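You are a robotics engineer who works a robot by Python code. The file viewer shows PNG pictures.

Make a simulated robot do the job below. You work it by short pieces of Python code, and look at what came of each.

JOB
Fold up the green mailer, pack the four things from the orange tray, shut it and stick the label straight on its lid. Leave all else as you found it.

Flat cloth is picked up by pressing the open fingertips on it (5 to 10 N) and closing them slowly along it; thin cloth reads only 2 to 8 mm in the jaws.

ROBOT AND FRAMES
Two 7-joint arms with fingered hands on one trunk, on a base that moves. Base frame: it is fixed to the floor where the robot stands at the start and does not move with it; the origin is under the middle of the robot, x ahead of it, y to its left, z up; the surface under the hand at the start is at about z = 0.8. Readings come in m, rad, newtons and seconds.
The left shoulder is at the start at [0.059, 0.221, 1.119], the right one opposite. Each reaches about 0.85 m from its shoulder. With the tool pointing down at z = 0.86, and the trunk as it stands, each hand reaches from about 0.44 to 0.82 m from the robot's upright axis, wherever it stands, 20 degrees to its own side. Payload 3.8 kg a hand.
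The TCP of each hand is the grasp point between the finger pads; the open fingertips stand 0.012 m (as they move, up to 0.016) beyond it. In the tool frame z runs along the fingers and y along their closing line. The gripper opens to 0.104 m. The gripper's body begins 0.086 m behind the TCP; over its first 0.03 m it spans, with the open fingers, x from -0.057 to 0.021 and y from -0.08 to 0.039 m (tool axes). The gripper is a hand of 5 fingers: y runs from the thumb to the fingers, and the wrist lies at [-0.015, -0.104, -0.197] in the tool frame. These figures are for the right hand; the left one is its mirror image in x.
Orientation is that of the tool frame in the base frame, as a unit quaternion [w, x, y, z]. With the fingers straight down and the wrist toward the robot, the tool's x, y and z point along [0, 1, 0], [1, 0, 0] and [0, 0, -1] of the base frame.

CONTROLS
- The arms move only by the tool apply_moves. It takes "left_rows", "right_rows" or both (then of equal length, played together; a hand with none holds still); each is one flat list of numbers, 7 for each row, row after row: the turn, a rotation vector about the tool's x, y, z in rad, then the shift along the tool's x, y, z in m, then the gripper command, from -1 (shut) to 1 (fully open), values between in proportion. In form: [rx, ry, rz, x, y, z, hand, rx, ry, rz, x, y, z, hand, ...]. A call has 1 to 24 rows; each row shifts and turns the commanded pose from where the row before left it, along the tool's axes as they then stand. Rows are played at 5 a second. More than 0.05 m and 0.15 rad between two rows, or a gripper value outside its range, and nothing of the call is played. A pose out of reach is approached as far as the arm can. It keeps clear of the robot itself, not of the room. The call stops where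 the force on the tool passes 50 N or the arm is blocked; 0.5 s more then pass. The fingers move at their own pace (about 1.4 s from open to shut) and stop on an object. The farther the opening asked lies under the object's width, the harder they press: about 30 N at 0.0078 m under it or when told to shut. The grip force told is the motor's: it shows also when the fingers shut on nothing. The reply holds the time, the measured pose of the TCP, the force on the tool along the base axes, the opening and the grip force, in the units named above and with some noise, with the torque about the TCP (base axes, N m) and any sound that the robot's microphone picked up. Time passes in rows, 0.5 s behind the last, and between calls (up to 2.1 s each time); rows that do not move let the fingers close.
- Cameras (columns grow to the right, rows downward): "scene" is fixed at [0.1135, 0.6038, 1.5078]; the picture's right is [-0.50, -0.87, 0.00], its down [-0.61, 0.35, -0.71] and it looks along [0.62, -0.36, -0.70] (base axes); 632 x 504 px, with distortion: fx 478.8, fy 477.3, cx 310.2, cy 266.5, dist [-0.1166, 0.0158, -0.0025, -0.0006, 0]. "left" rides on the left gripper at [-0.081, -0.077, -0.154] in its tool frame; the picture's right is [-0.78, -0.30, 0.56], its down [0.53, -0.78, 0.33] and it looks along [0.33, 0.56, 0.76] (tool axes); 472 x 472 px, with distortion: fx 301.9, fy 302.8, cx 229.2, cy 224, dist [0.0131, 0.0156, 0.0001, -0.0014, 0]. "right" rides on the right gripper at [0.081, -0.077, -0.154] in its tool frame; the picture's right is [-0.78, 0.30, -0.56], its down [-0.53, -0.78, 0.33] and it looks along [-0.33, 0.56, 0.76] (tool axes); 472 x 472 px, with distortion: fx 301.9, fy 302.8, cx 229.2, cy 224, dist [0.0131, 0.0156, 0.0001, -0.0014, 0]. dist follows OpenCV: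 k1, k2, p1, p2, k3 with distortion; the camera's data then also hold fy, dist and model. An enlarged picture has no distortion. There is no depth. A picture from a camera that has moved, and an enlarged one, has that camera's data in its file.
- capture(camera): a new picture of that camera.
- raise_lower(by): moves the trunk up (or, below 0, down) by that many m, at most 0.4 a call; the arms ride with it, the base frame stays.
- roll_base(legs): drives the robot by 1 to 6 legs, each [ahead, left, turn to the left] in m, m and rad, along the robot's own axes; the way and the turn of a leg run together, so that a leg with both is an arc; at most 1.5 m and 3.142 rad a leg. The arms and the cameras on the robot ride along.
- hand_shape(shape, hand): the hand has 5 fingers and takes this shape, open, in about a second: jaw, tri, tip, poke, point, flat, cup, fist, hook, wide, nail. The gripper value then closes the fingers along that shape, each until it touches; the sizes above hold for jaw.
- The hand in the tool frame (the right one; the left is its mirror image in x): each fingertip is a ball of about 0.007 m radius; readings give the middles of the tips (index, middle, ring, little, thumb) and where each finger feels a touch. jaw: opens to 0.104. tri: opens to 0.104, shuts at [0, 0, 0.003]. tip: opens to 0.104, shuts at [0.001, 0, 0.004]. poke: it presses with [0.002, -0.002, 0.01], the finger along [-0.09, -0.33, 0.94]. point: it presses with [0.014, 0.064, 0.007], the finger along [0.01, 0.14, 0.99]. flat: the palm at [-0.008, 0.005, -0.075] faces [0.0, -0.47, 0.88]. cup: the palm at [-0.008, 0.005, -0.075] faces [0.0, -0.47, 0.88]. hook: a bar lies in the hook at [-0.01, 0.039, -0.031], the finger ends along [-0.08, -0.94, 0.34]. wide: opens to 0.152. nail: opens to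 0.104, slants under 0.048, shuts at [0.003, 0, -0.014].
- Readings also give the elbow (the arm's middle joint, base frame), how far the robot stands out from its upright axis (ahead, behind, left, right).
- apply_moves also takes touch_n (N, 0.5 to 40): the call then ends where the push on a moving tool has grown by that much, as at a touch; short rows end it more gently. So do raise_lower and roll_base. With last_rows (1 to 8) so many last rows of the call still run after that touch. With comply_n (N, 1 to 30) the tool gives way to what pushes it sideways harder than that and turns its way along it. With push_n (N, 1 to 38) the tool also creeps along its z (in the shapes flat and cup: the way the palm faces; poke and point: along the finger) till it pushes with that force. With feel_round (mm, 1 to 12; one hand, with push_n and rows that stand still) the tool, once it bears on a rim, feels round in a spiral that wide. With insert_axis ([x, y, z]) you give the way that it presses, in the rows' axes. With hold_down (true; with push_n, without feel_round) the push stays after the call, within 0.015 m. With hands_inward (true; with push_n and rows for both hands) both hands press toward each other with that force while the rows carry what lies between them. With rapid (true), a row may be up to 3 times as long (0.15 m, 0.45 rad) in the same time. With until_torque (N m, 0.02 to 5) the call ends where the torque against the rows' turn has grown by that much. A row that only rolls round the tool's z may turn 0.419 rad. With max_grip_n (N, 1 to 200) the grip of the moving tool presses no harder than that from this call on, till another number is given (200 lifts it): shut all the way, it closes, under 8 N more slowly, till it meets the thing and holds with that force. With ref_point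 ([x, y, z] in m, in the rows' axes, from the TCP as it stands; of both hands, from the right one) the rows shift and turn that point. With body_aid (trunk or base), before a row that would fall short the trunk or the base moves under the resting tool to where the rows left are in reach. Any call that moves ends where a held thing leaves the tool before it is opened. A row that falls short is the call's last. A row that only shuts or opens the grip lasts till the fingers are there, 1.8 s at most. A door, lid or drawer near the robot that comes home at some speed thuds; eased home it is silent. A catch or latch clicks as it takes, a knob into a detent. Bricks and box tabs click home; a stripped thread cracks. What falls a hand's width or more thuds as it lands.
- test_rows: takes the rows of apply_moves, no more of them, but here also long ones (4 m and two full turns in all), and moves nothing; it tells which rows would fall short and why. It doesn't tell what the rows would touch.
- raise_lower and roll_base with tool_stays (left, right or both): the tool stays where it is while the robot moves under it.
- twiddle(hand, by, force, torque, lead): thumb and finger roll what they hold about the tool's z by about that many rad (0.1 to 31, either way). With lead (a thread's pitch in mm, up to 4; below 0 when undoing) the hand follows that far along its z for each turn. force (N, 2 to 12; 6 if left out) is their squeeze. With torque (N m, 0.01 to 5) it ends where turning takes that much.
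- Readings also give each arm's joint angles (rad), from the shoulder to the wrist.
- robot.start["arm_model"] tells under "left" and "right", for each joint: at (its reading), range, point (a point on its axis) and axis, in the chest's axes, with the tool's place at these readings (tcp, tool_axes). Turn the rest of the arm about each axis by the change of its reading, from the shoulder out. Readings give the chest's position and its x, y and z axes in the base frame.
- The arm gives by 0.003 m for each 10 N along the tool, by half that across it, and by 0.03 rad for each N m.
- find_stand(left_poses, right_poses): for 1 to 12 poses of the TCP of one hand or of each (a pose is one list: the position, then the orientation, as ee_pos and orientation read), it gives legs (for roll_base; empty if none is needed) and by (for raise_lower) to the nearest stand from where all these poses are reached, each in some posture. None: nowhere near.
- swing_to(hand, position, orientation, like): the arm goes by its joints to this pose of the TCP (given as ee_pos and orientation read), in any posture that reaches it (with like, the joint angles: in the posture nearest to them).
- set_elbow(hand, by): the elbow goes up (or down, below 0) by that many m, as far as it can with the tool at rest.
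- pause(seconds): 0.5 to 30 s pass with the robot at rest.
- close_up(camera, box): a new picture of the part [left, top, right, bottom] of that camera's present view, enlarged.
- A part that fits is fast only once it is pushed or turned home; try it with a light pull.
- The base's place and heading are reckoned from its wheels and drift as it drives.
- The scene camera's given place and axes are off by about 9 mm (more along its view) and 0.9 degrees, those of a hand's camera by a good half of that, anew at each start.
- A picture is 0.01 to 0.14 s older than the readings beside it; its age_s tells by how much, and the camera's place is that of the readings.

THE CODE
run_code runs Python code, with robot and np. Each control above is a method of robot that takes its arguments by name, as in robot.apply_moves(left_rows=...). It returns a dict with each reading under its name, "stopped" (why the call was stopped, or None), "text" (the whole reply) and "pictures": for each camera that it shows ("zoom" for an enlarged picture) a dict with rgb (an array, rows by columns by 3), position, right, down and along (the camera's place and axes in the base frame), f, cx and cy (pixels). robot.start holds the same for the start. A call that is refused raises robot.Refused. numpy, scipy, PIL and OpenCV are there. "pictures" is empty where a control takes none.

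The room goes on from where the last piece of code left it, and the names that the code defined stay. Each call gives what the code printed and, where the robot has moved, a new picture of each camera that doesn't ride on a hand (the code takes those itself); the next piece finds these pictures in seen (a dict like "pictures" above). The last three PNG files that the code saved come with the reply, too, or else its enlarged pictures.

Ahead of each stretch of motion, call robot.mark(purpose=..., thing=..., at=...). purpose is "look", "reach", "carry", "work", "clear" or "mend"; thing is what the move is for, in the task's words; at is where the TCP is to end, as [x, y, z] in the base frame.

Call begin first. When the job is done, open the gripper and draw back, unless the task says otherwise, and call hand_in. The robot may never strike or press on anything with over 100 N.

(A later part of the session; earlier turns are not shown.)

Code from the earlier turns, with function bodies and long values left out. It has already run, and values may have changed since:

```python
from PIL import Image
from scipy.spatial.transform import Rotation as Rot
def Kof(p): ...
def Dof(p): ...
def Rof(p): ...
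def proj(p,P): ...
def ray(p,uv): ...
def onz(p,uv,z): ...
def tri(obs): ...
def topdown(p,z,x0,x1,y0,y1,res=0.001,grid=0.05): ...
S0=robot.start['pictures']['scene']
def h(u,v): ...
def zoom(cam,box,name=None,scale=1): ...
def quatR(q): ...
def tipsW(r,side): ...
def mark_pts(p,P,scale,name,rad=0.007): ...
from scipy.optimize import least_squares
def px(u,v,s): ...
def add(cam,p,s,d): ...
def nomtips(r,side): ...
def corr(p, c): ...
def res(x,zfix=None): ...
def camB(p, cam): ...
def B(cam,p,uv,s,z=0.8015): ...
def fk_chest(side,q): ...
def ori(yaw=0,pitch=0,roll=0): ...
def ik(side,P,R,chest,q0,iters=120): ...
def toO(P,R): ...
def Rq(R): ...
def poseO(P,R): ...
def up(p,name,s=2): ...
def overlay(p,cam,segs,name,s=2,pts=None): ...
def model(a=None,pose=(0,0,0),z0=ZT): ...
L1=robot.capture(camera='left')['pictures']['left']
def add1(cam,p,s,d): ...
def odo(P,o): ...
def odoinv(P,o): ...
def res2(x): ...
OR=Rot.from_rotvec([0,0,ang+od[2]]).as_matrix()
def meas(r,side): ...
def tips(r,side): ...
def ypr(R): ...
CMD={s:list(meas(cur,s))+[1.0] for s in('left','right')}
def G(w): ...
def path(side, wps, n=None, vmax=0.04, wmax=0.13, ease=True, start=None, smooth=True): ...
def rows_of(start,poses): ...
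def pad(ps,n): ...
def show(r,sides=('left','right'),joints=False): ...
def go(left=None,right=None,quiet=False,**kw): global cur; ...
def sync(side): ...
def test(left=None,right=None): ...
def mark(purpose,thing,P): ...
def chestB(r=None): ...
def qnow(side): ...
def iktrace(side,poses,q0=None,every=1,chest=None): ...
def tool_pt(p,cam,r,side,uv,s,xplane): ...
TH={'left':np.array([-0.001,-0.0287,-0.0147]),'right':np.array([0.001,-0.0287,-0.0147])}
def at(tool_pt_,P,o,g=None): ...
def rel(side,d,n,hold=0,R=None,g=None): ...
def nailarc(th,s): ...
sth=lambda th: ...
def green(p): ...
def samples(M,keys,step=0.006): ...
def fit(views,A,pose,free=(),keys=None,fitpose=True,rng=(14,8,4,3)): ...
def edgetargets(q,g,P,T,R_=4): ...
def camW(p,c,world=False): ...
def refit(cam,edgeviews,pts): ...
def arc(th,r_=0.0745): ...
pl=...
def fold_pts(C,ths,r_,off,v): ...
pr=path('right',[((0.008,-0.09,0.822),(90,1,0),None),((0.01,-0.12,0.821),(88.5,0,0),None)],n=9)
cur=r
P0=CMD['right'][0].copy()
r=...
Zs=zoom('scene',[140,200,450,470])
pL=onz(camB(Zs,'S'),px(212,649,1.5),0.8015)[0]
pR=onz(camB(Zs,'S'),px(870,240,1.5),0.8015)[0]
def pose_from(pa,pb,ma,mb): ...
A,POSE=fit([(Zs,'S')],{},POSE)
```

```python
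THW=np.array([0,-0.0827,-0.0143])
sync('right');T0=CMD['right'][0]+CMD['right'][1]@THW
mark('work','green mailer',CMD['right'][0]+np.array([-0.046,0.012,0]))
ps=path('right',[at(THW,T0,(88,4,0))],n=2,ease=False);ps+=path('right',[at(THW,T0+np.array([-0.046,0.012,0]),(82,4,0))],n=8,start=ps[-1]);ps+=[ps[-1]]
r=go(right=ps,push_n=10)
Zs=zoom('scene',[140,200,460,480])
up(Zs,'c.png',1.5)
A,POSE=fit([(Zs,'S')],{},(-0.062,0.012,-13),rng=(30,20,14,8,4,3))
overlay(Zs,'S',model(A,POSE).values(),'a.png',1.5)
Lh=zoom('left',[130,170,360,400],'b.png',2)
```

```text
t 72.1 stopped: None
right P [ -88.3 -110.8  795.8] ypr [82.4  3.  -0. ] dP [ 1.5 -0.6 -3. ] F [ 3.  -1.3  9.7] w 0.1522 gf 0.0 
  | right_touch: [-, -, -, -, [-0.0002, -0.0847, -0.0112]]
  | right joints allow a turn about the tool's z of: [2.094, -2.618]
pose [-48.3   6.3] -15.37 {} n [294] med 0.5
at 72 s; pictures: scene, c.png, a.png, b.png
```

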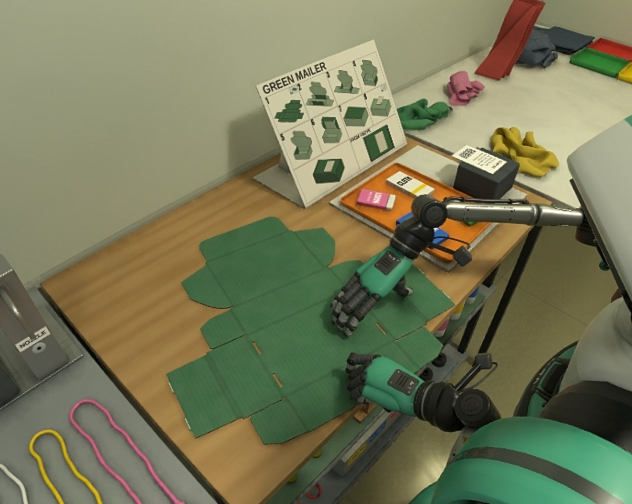

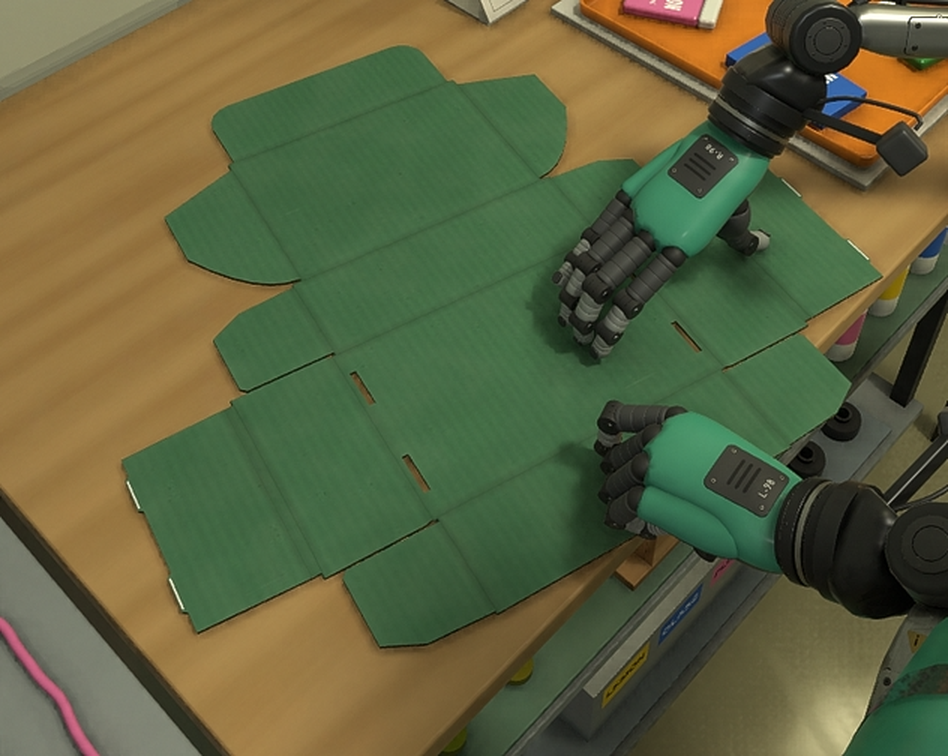

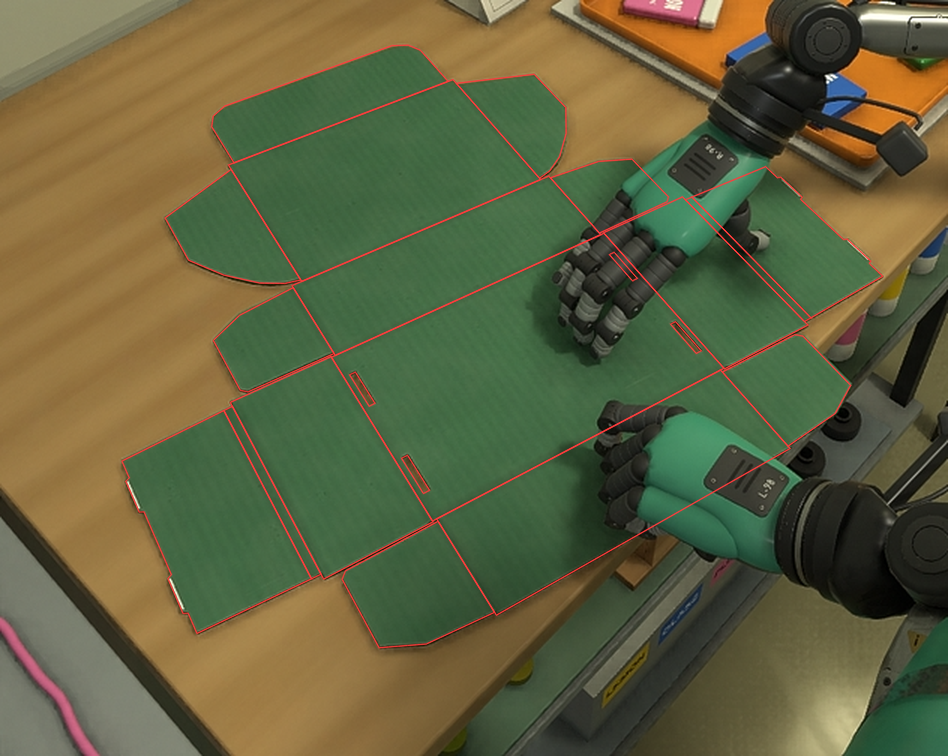

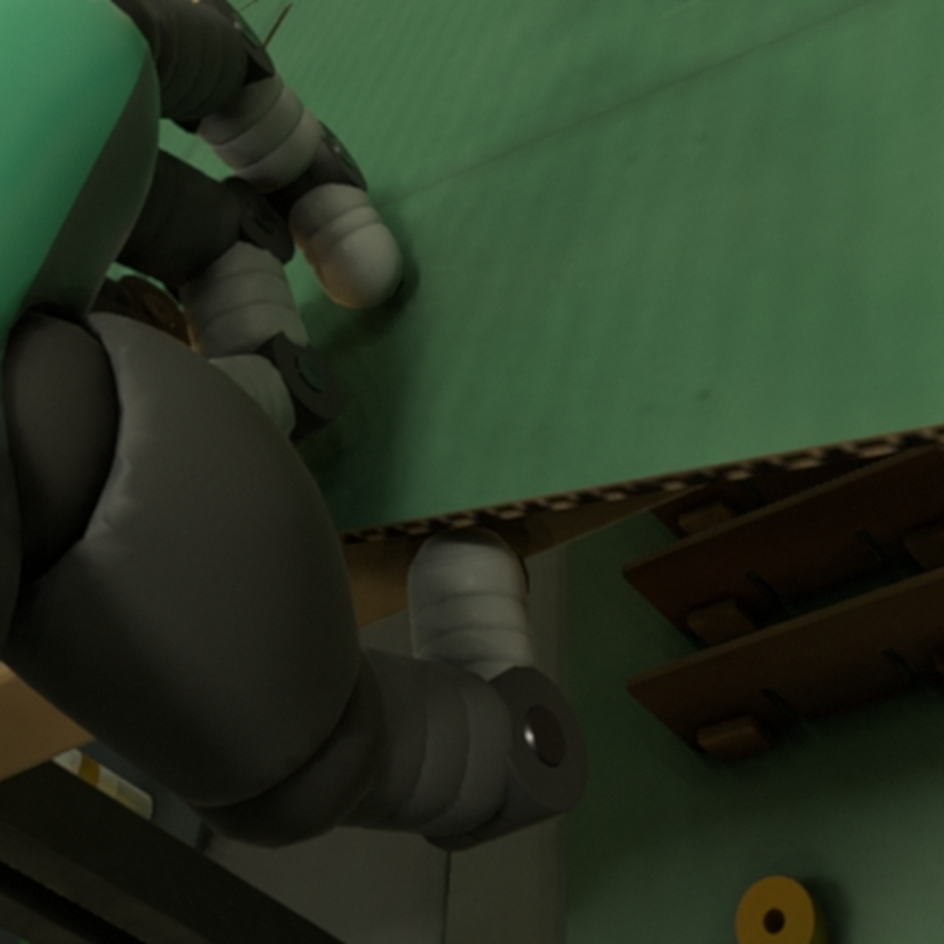

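```python
def bw(P,pose=None):
    pose=pose or POSE;return Rot.from_euler('z',pose[2],degrees=True).apply(np.array(P,float))+np.array([pose[0],pose[1],0])
def wb(P,pose=None):
    pose=pose or POSE;return Rot.from_euler('z',-pose[2],degrees=True).apply(np.array(P,float)-np.array([pose[0],pose[1],0]))
def bo(yaw,pitch=0,roll=0): return ori(yaw+POSE[2],pitch,roll)
def Fb(r,side,mean=True):
    f=np.array(r.get(side+'_mean force') if mean and r.get(side+'_mean force') else r[side+'_ft_force'])@OR
    return np.round(Rot.from_euler('z',-POSE[2],degrees=True).apply(f),2)
def touchB(r,side):
    P,R=meas(r,side);t=r.get(side+'_touch')
    return None if t is None else [None if a is None else np.round(wb(P+R@np.array(a))*1000,1).tolist() for a in t]
sync('right');T0=CMD['right'][0]+CMD['right'][1]@THW
mark('work','green mailer (hold down)',at(THW,T0,(74,0.5,0))[0])
ps=path('right',[at(THW,T0,(74,0.5,0))],n=3,ease=False)
r=go(right=ps+[ps[-1]]*4,push_n=22,hold_down=True);print(touchB(r,'right'))
sync('left');print(wb(tips(r,'left')[4]))
gL=CMD['left'][2]
def fpt(th,r_,v,off=0.0092):
    t=np.radians(th);return bw([-0.075-r_*np.cos(t)-off*np.sin(t),v,0.8016+r_*np.sin(t)-off*np.cos(t)])
wp=[at(TH['left'],(-0.1985,0.002,0.791),(6,28,0)),at(TH['left'],(-0.1985,0.0,0.806),(5,27,0)),at(TH['left'],fpt(17,0.064,-0.043),(4,25,0)),at(TH['left'],fpt(25,0.060,-0.040),(3,23,0))]
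ps=path('left',wp,n=8);mark('work','green mailer front wall',ps[-1][0])
r=go(ps+[ps[-1]]*3);print(Fb(r,'left'),touchB(r,'left'))
Lh=zoom('left',[130,170,360,400],'b.png',2)
```

```text
t 74.0 stopped: None
right P [ -78.5 -113.6  793.6] ypr [74.7  1.4 -0.1] dP [-2.   0.1  1.4] F [ 0.  -3.1 21.9] w 0.1522 gf 0.0 
  | left_mean force: [0.3, 0.08, -0.03]
  | right_mean force: [1.64, -2.97, 22.33]
  | right_still pressing with: 22
  | right_touch: [-, [-0.0094, 0.09, -0.0087], -, -, [-0.001, -0.0851, -0.0118]]
  | right joints allow a turn about the tool's z of: [2.094, -2.793]
[None, [12.0, -33.8, 804.5], None, None, [3.8, -208.9, 803.4]]
[-0.15193288 -0.02763415  0.78935651]
t 76.7 stopped: None
left P [-155.6    6.1  815.5] ypr [ 2.9 23.  -0.3] dP [-0.2  0.4 -0.8] F [-3.5  0.5 -4.8] w 0.0407 gf 0.0 
  | left_mean force: [-3.87, -0.15, -4.12]
  | left_touch: [-, -, -, -, [-0.0033, -0.0237, -0.0196]]
  | right_mean force: [4.34, 0.56, 21.69]
  | right_still pressing with: 22
  | right_touch: [-, [-0.0089, 0.0868, -0.0056], -, -, [-0.0001, -0.0852, -0.0124]]
  | left joints allow a turn about the tool's z of: [5.411, -0.873]
[-3.87 -0.06 -4.12] [None, None, None, None, [-130.3, -40.9, 824.3]]
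at 77 s; pictures: scene, b.png
```

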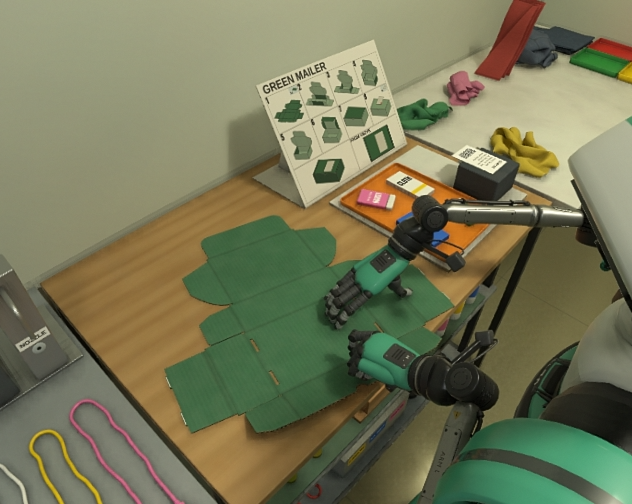

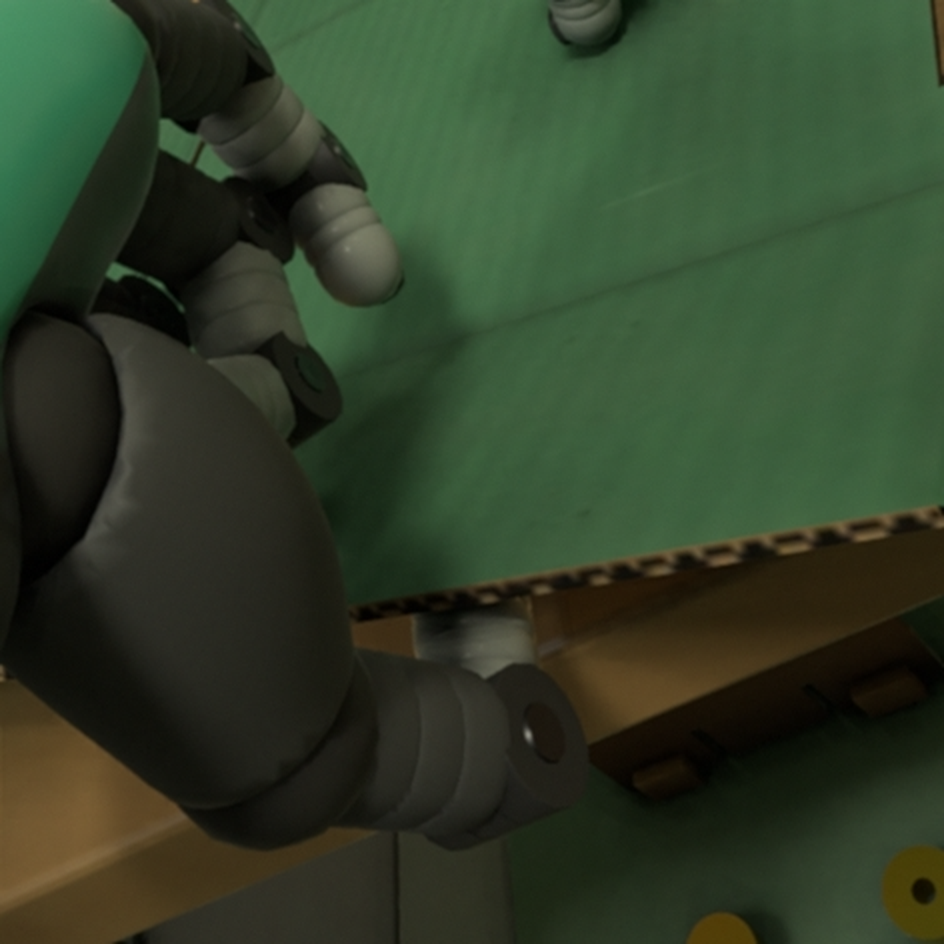

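```python
def SZ(box=(140,160,470,470)): return zoom('scene',box)
Zs=SZ();A,POSE=fit([(Zs,'S')],dict(front=24),POSE,('front',))
def torq(r,side,i,C=(-0.075,0.8016)):
    t=touchB(r,side)
    if not t or t[i] is None: return None
    d=np.array(t[i])/1000;f=Fb(r,side);return round(float(np.degrees(np.arctan2(d[2]-C[1],-(d[0]-C[0])))),1),round(float((d[0]-C[0])*f[2]-(d[2]-C[1])*f[0]),3)
wp=[at(TH['left'],fpt(th,r_,-0.038),(2,p,0)) for th,r_,p in[(35,0.060,21),(45,0.061,19),(55,0.062,17),(65,0.063,15)]]
ps=path('left',wp,n=6);mark('work','green mailer front wall',ps[-1][0])
r=go(ps+[ps[-1]]*3);print(Fb(r,'left'),touchB(r,'left'),torq(r,'left',4))
Zs=SZ();A,POSE=fit([(Zs,'S')],dict(front=64),POSE,('front',))
overlay(Zs,'S',model(A,POSE).values(),'a.png',1.5)
```

```text
pose [-43.6   6.8] -16.8 {'front': np.float64(22.5)} n [287] med 0.48
t 78.9 stopped: None
left P [-128.2    4.9  849.2] ypr [ 1.8 15.  -0.1] dP [0.2 0.5 1.2] F [-3.1 -0.3 -2.9] w 0.0406 gf 0.1 
  | left_mean force: [-2.29, -0.52, -3.46]
  | left_touch: [-, -, -, -, [-0.006, -0.0211, -0.0165]]
  | right_mean force: [2.32, -0.13, 22.65]
  | right_still pressing with: 22
  | right_touch: [-, [-0.0094, 0.0855, -0.0061], -, -, [-0.0016, -0.0843, -0.0109]]
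  | left joints allow a turn about the tool's z of: [4.887, -0.873]
[-2.29 -0.52 -3.46] [None, None, None, None, [-101.9, -39.9, 859.7]] (65.2, 0.226)
pose [-39.5   7.1] -18.0 {'front': np.float64(65.0)} n [239] med 0.48
at 79 s; pictures: scene, a.png
```

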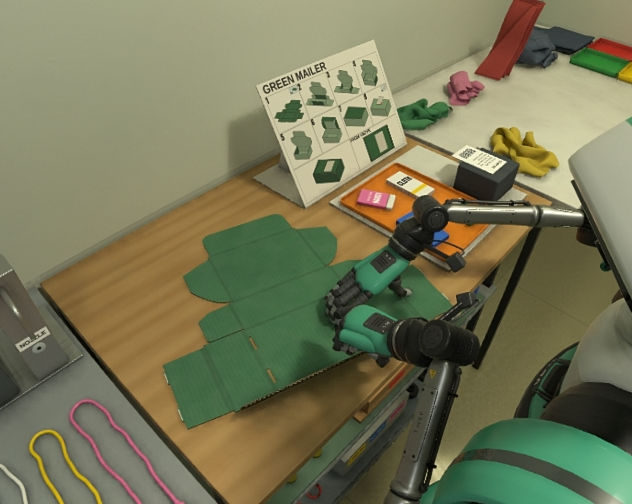

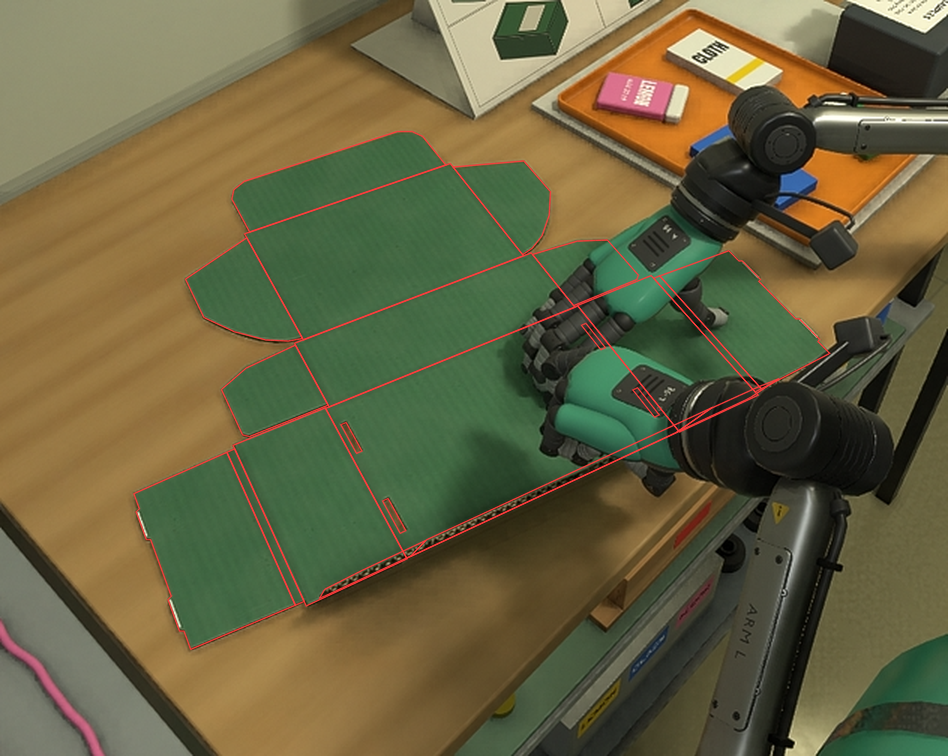

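```python
wp=[at(TH['left'],fpt(th,0.063,v_,0.0098),(2,p,0)) for th,v_,p in[(78,-0.036,14),(91,-0.033,13),(104,-0.030,12),(118,-0.028,12)]]
ps=path('left',wp,n=7);test(ps);mark('work','green mailer front wall',ps[-1][0])
r=go(ps+[ps[-1]]*3);print(Fb(r,'left'),touchB(r,'left'),torq(r,'left',4))
Zs=SZ();A,POSE=fit([(Zs,'S')],dict(front=115),POSE,('front',))
overlay(Zs,'S',model(A,POSE).values(),'a.png',1.5)
ps=path('left',[at(TH['left'],fpt(100,0.063,-0.028,0.0098),(2,12,0))],n=3,ease=False)
r=go(ps+[ps[-1]]*3);print(Fb(r,'left'),touchB(r,'left'),torq(r,'left',4))
Zs=SZ();A,POSE=fit([(Zs,'S')],dict(front=100),POSE,('front',))
overlay(Zs,'S',model(A,POSE).values(),'b.png',1.5)
```

```text
every row is in reach
left fingertips at the last pose, as now bent (base frame): [[0.566, 0.331, 0.871], [0.528, 0.329, 0.898], [0.518, 0.342, 0.905], [0.513, 0.352, 0.912], [0.516, 0.31, 0.862]]
t 81.1 stopped: None
left P [-69.1  -1.6 854.7] ypr [ 1.8 11.9 -0.5] dP [-0.6 -0.8  1.3] F [-3.3  1.4  0.5] w 0.0407 gf 0.0 
  | left_mean force: [-2.86, -0.19, -0.14]
  | left_touch: [-, -, -, -, [-0.01, -0.0235, -0.0089]]
  | right_mean force: [2.05, -0.13, 21.75]
  | right_still pressing with: 22
  | right_touch: [-, [-0.01, 0.0876, -0.006], -, -, [0.0001, -0.0839, -0.0114]]
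  | left joints allow a turn about the tool's z of: [4.363, -0.698]
[-2.85 -0.26 -0.14] [None, None, None, None, [-45.5, -35.2, 858.6]] (117.4, 0.158)
pose [-39.5   7.1] -18.01 {'front': np.float64(60.9)} n [360] med 0.03
t 82.4 stopped: None
left P [-88.    5.2 858.1] ypr [ 1.9 11.8 -0.4] dP [-0.8 -0.2  1.2] F [-0.8 -0.6  1.1] w 0.0406 gf 0.0 
  | left_mean force: [-1.71, -0.01, 1.23]
  | left_touch: [-, -, -, -, [-0.0119, -0.023, -0.0093]]
  | right_mean force: [2.34, 1.21, 20.92]
  | right_still pressing with: 22
  | right_touch: [-, [-0.0089, 0.088, -0.0064], -, -, [0.001, -0.085, -0.0118]]
  | left joints allow a turn about the tool's z of: [4.538, -0.698]
[-1.71 -0.05  1.23] [None, None, None, None, [-64.4, -36.3, 862.6]] (99.9, 0.117)
pose [-39.4   7.2] -18.02 {'front': np.float64(60.9)} n [356] med 0.01
at 82 s; pictures: scene, a.png, b.png
```

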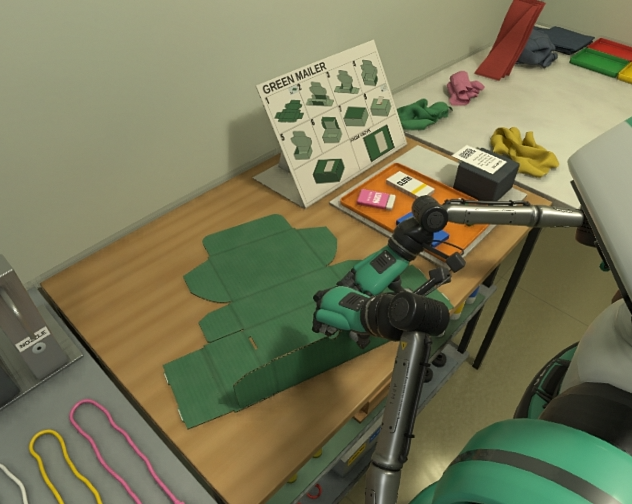

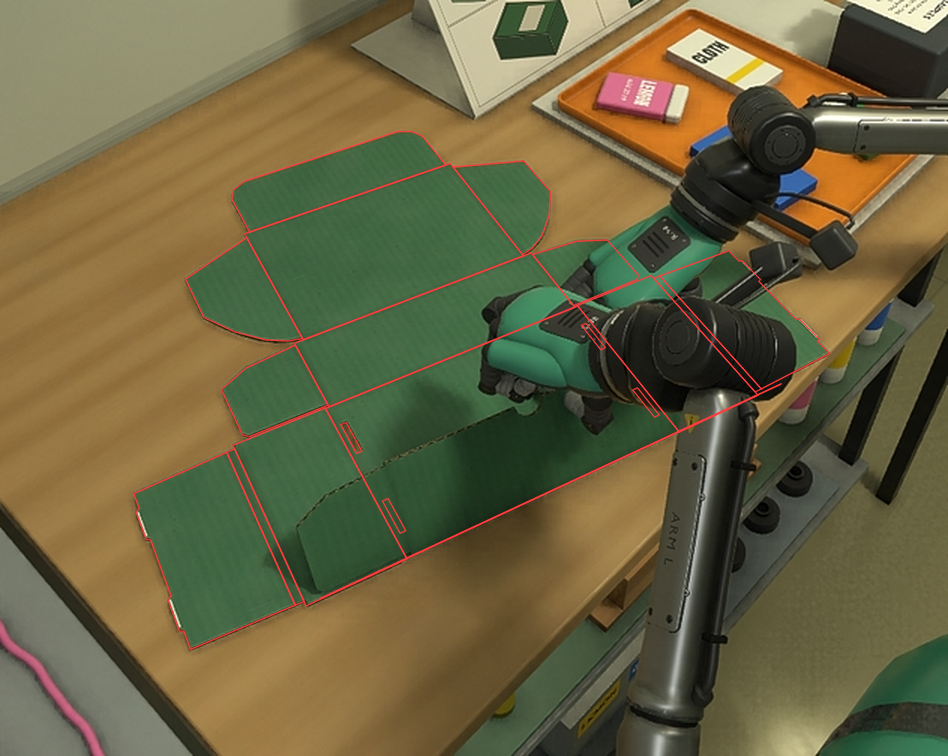

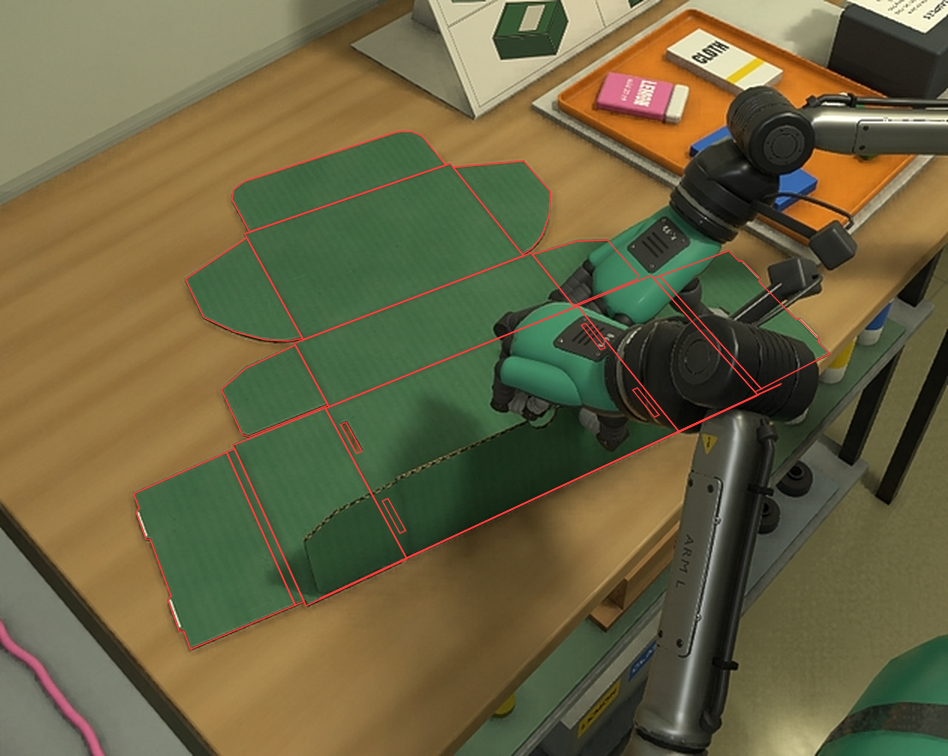

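```python
ps=path('left',[at(TH['left'],fpt(86,0.063,-0.028,0.0098),(2,12,0)),at(TH['left'],fpt(72,0.063,-0.028,0.0095),(2,13,0))],n=4,ease=False)
mark('work','green mailer front wall',ps[-1][0])
r=go(ps+[ps[-1]]*4);print(Fb(r,'left'),touchB(r,'left'),torq(r,'left',4))
Zs=SZ()
def solve_angle(p,cam,uv,s,key,panel,idx,A_=None,rng=(-10,185)):
    q=camB(p,cam);best=None
    for a in np.arange(rng[0],rng[1],0.5):
        a_=dict(A_ or A);a_[key]=a;e=np.linalg.norm(proj(q,model(a_,POSE,0.8016)[panel][idx])[0]-px(*uv,s))
        if best is None or e<best[1]:best=(a,e)
    return best
A['front']=72
overlay(Zs,'S',model(A,POSE).values(),'b.png',1.5)
```

```text
t 85.2 stopped: None
left P [-114.3   14.   849.6] ypr [ 2.2 12.8 -0.1] dP [ 1.  -0.7 -1.1] F [-1.6  0.   0.5] w 0.0398 gf 0.1 
  | left_mean force: [-1.07, -0.14, -0.07]
  | left_touch: [-, -, -, -, [-0.0052, -0.0227, -0.0155]]
  | right_mean force: [1.93, 1.17, 21.11]
  | right_still pressing with: 22
  | right_touch: [-, [-0.0098, 0.0876, -0.0059], -, -, [-0.0008, -0.085, -0.0126]]
  | left joints allow a turn about the tool's z of: [4.712, -0.698]
[-1.07 -0.16 -0.07] [None, None, None, None, [-95.5, -30.4, 859.7]] (70.6, 0.064)
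at 85 s; pictures: scene, b.png
```

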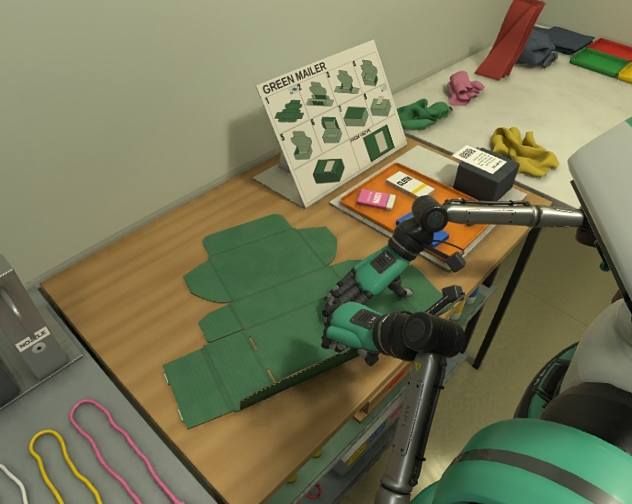

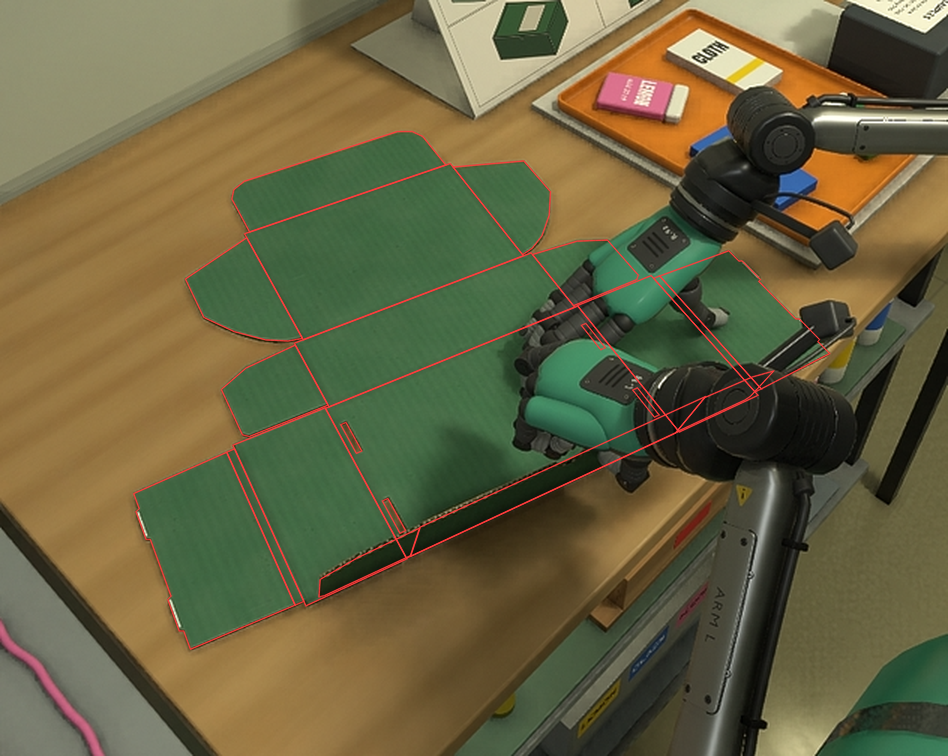

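```python
sync('right');T0=CMD['right'][0]+CMD['right'][1]@THW
mark('work','green mailer (hold down)',at(THW,T0,(60,1,0))[0])
ps=path('right',[at(THW,T0,(60,1,0))],n=4,ease=False)
r=go(right=ps+[ps[-1]]*2,push_n=20,hold_down=True);print(touchB(r,'right'))
sync('right')
wp=[at(TH['left'],fpt(th,r_,v_,off),(0,p,0)) for th,r_,v_,off,p in[(90,0.056,-0.018,0.0095,12),(110,0.053,0.0,0.0105,12),(130,0.053,0.016,0.0115,12),(150,0.055,0.024,0.011,11),(165,0.056,0.026,0.010,10)]]
ps=path('left',wp,n=11);test(ps);mark('work','green mailer front wall',ps[-1][0])
r=go(ps+[ps[-1]]*3);print(Fb(r,'left'),touchB(r,'left'),torq(r,'left',4))
Zs=SZ();KS=[k for k in model() if k not in('base','rL','rR','front','eFL','eFR')]
A['front']=165;A,POSE=fit([(Zs,'S')],A,POSE,keys=KS)
overlay(Zs,'S',model(A,POSE).values(),'b.png',1.5)
```

```text
t 86.7 stopped: None
right P [ -61.3 -117.6  794.1] ypr [60.9  1.5  0.3] dP [-1.8  1.2  0.5] F [-0.7  1.1 20.1] w 0.1517 gf 0.0 
  | left_mean force: [-0.97, 0.78, -0.19]
  | left_touch: [-, -, -, -, [-0.0077, -0.0221, -0.0161]]
  | right_mean force: [-0.68, 0.89, 20.51]
  | right_still pressing with: 20
  | right_touch: [-, [-0.0113, 0.0884, -0.0068], -, -, [-0.0004, -0.0851, -0.0111]]
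  | right joints allow a turn about the tool's z of: [2.793, -2.967]
[None, [45.8, -41.0, 803.1], None, None, [1.8, -209.3, 803.0]]
every row is in reach
left fingertips at the last pose, as now bent (base frame): [[0.599, 0.383, 0.833], [0.561, 0.382, 0.861], [0.552, 0.396, 0.868], [0.547, 0.406, 0.875], [0.548, 0.363, 0.825]]
t 90.0 stopped: None
left P [-25.4  37.6 830.5] ypr [-0.1 10.  -1.1] dP [-2.4 -2.6 14.2] F [-13.5   1.3  25.5] w 0.0398 gf 0.1 
  | left_mean force: [-15.68, -2.39, 26.0]
  | left_touch: [-, -, -, -, [-0.0092, -0.0219, -0.0102]]
  | right_mean force: [5.03, 0.72, 19.78]
  | right_still pressing with: 20
  | right_touch: [-, [-0.0113, 0.0858, -0.0061], -, -, [-0.0008, -0.0839, -0.0108]]
  | left joints allow a turn about the tool's z of: [4.014, -1.222]
[-15.62  -2.75  26.  ] [None, None, None, None, [-15.4, 17.5, 836.9]] (149.4, 2.101)
pose [-28.8   4.8] -21.5 {} n [255] med 0.5
at 90 s; pictures: scene, b.png
```

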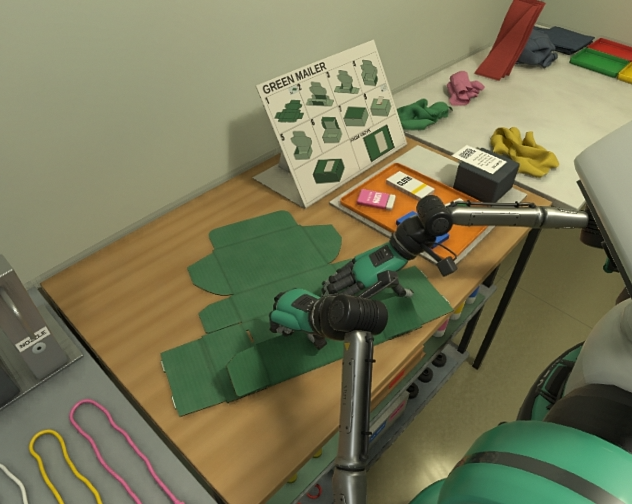

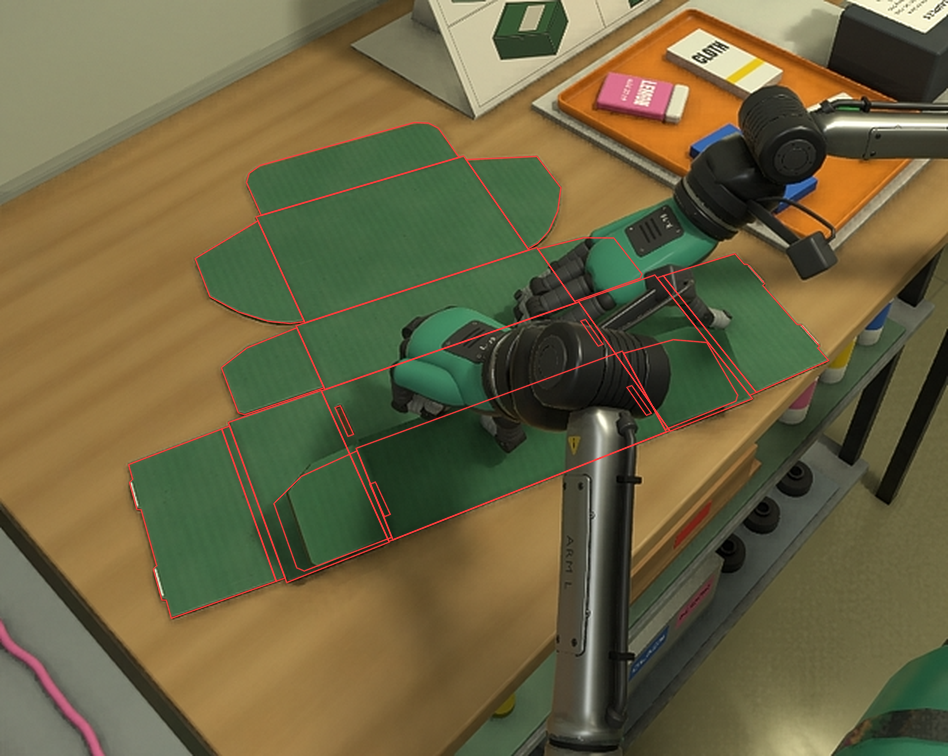

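```python
print(torq(cur,'left',4),solve_angle(Zs,'S',(289,492),1.5,'front','eFL',3),wb(tips(cur,'left')[4]))
Zx=zoom('scene',[205,320,305,420],'a.png',1.5)
wp=[at(TH['left'],fpt(th,r_,v_,off),(-2,p,0)) for th,r_,v_,off,p in[(135,0.052,0.026,0.0115,11),(115,0.054,0.026,0.0105,12),(95,0.057,0.026,0.0098,12)]]
ps=path('left',wp,n=6);mark('work','green mailer front wall',ps[-1][0])
r=go(ps+[ps[-1]]*4);print(Fb(r,'left'),touchB(r,'left'),torq(r,'left',4))
Zs=SZ();A['front']=95;A,POSE=fit([(Zs,'S')],A,POSE,keys=KS)
overlay(Zs,'S',model(A,POSE).values(),'b.png',1.5)
```

```text
(143.5, 1.785) (np.float64(131.0), np.float64(10.565310338821794)) [-0.03553322  0.0182801   0.84114564]
t 92.5 stopped: None
left P [-59.6  57.5 850. ] ypr [-1.8 12.   0.1] dP [ 2.8 -0.6 -0.8] F [-0.9  0.6 -0.1] w 0.0397 gf 0.0 
  | left_mean force: [-1.74, 0.45, -0.13]
  | left_touch: [-, -, -, -, [-0.0107, -0.0222, -0.0091]]
  | right_mean force: [-1.55, -1.76, 19.33]
  | right_still pressing with: 20
  | right_touch: [-, [-0.0108, 0.0867, -0.0074], -, -, [0.0001, -0.0857, -0.0103]]
  | left joints allow a turn about the tool's z of: [4.363, -1.047]
[-1.77  0.3  -0.13] [None, None, None, None, [-66.6, 19.7, 854.3]] (99.1, 0.092)
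pose [-29.    4.8] -21.49 {} n [247] med 0.5
at 92 s; pictures: scene, a.png, b.png
```

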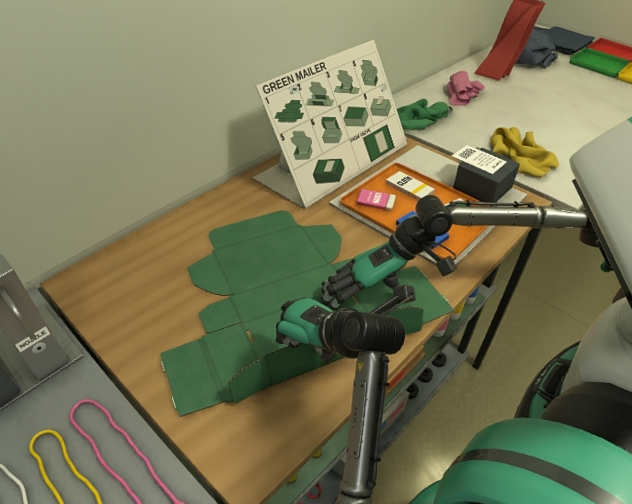

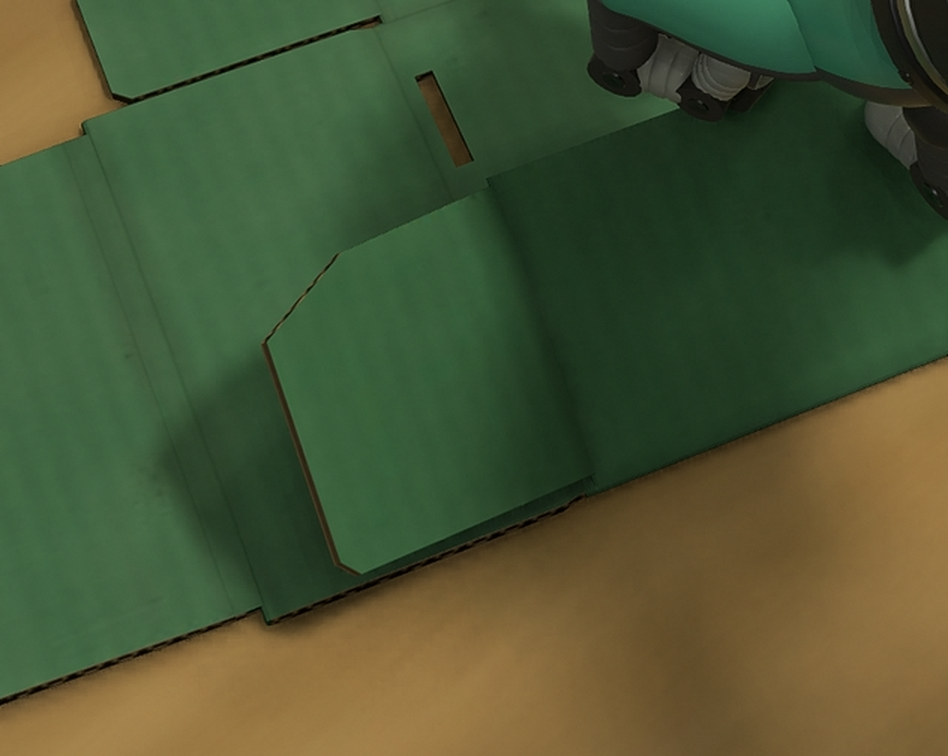

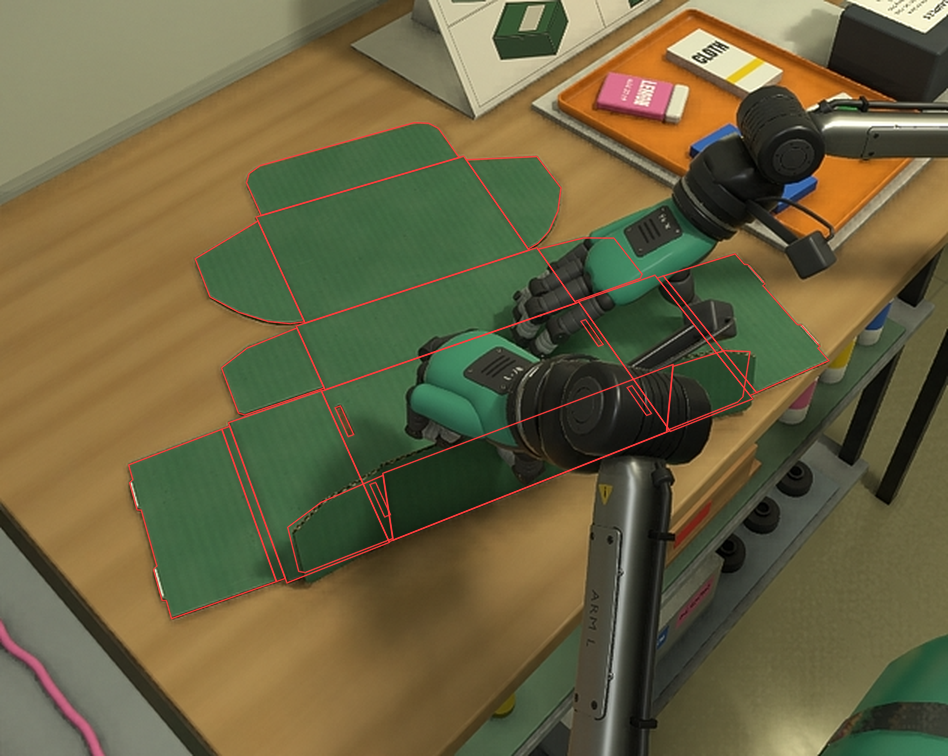

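```python
for s in(2,12):
    r=robot.pause(seconds=s);cur=r;print(r['time_s'],Fb(r,'left'),torq(r,'left',4))
Zx=zoom('scene',[205,320,305,420],'a.png',1.5)
Rx=robot.capture(camera='right')['pictures']['right'];up(Rx,'b.png')
```

```text
94.5 [-1.07 -0.22  0.14] (98.6, 0.058)
106.6 [-1.18  0.16  0.15] (98.5, 0.061)
at 107 s; pictures: scene, a.png, b.png
```

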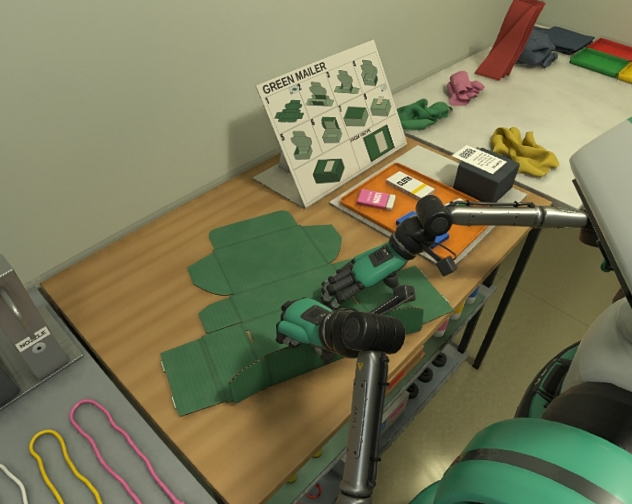

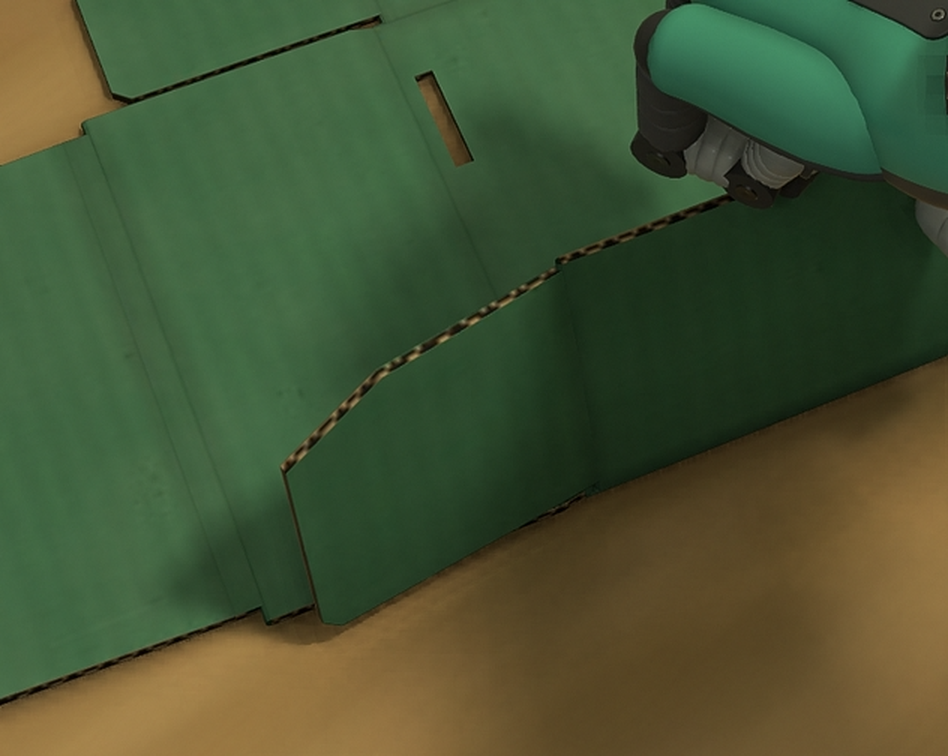

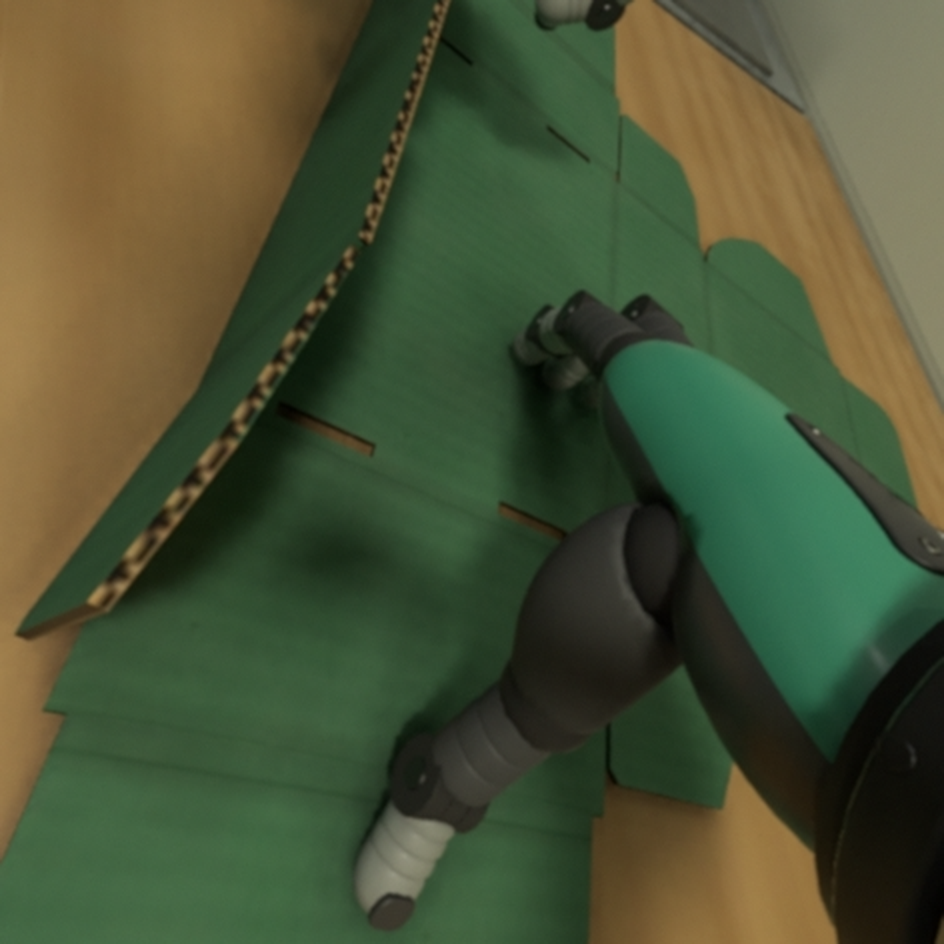

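```python
def solve_pts(obs,free,A_=None,pose=None,freepose=False):
    A_=dict(A_ or A);pose=pose or POSE
    def rs(x):
        a=dict(A_);a.update(zip(free,x));M=model(a,tuple(x[len(free):]) if freepose else pose,0.8012)
        return np.concatenate([proj(camB(p,c),M[k][i])[0]-px(*uv,s) for p,c,s,k,i,uv in obs])
    s_=least_squares(rs,[A_.get(k,0) for k in free]+(list(pose) if freepose else []),x_scale=[1]*len(free)+([.001,.001,.3] if freepose else []))
    print(dict(zip(free,np.round(s_.x,1).tolist())),np.round(s_.x[len(free):],4),'res',np.round(s_.fun,1));A_.update(zip(free,s_.x));return A_
A['front']=140
solve_pts([(Zx,'S',1.5,'front',2,(489,178)),(Zx,'S',1.5,'eFL',4,(338,254)),(Zx,'S',1.5,'eFL',3,(264,344)),(Zx,'S',1.5,'eFL',2,(338,565))],('front','eFL'))
A['front']=99
A=solve_pts([(Zx,'S',1.5,'front',2,(557,262)),(Zx,'S',1.5,'eFL',4,(376,374)),(Zx,'S',1.5,'eFL',3,(284,469)),(Zx,'S',1.5,'eFL',2,(317,618))],('front','eFL'))
ps=path('left',[at(TH['left'],fpt(82,0.057,0.026,0.0098),(-2,12,0))],n=3,ease=False);mark('clear','green mailer front wall',ps[-1][0])
r=go(ps,quiet=True);r=robot.pause(seconds=4);cur=r;print(Fb(r,'left'),touchB(r,'left'),torq(r,'left',4))
Zx=zoom('scene',[205,320,305,420],'a.png',1.5)
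```

```text
{'front': 146.7, 'eFL': -27.6} [] res [-3.1  2.4  0.1  2.9  0.  -0.5  0.5  0.1]
{'front': 99.5, 'eFL': -9.3} [] res [-3.9  1.2 -2.   1.9 -4.4  0.9 -0.3  2. ]
[-0.28 -0.17 -0.06] None None
at 112 s; pictures: scene, a.png
```

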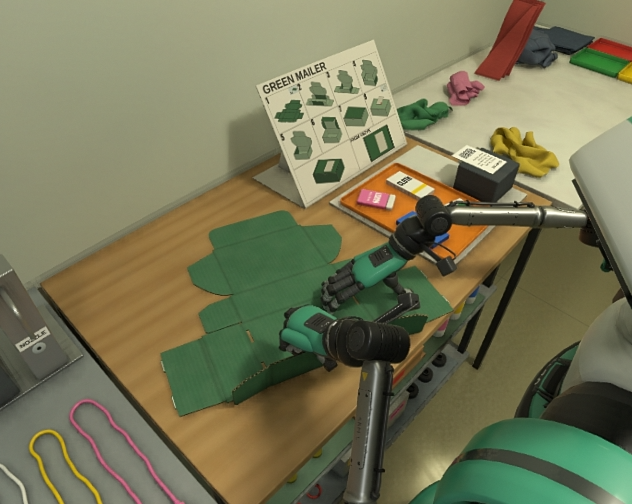

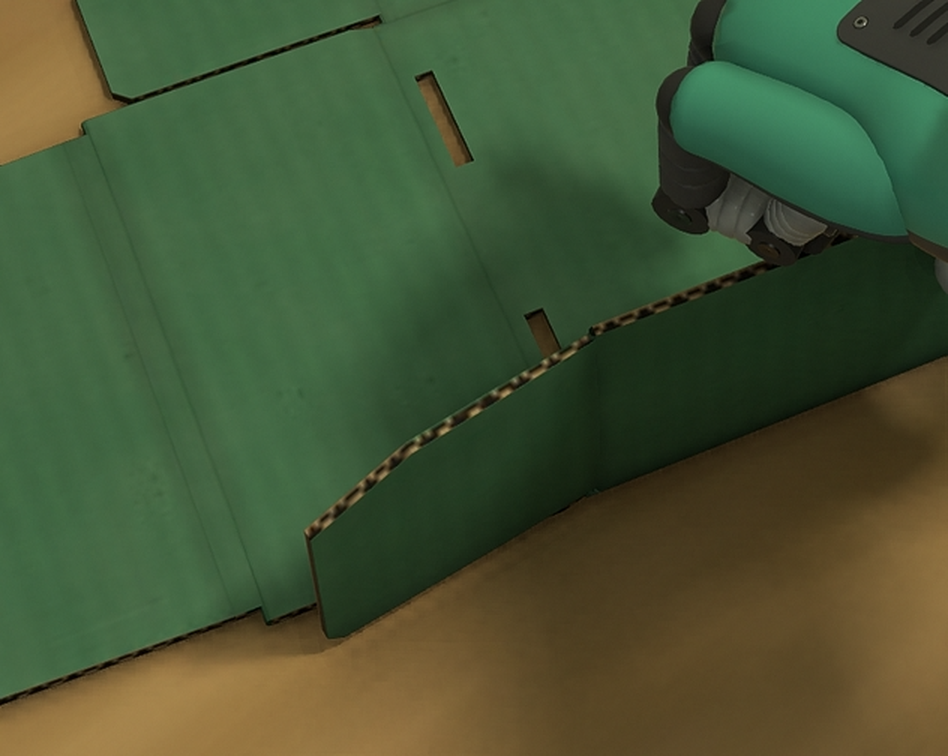

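```python
A=solve_pts([(Zx,'S',1.5,'front',2,(590,331)),(Zx,'S',1.5,'eFL',4,(409,446)),(Zx,'S',1.5,'eFL',3,(306,533)),(Zx,'S',1.5,'eFL',2,(327,632))],('front','eFL'))
print(wb(tips(cur,'left')[4]))
overlay(Zx,'S',model(A,POSE,0.8012).values(),'a.png',1.5)
Lh=zoom('left',[130,170,360,400],'b.png',2)
Rx=robot.capture(camera='right')['pictures']['right'];overlay(Rx,'R',model(A,POSE,0.8012).values(),'c.png')
```

```text
{'front': 84.3, 'eFL': -9.7} [] res [-4.3  0.7 -4.4  2.  -2.9  1.7 -3.6  2.7]
[-0.08972737  0.02575204  0.85568747]
at 112 s; pictures: a.png, b.png, c.png
```

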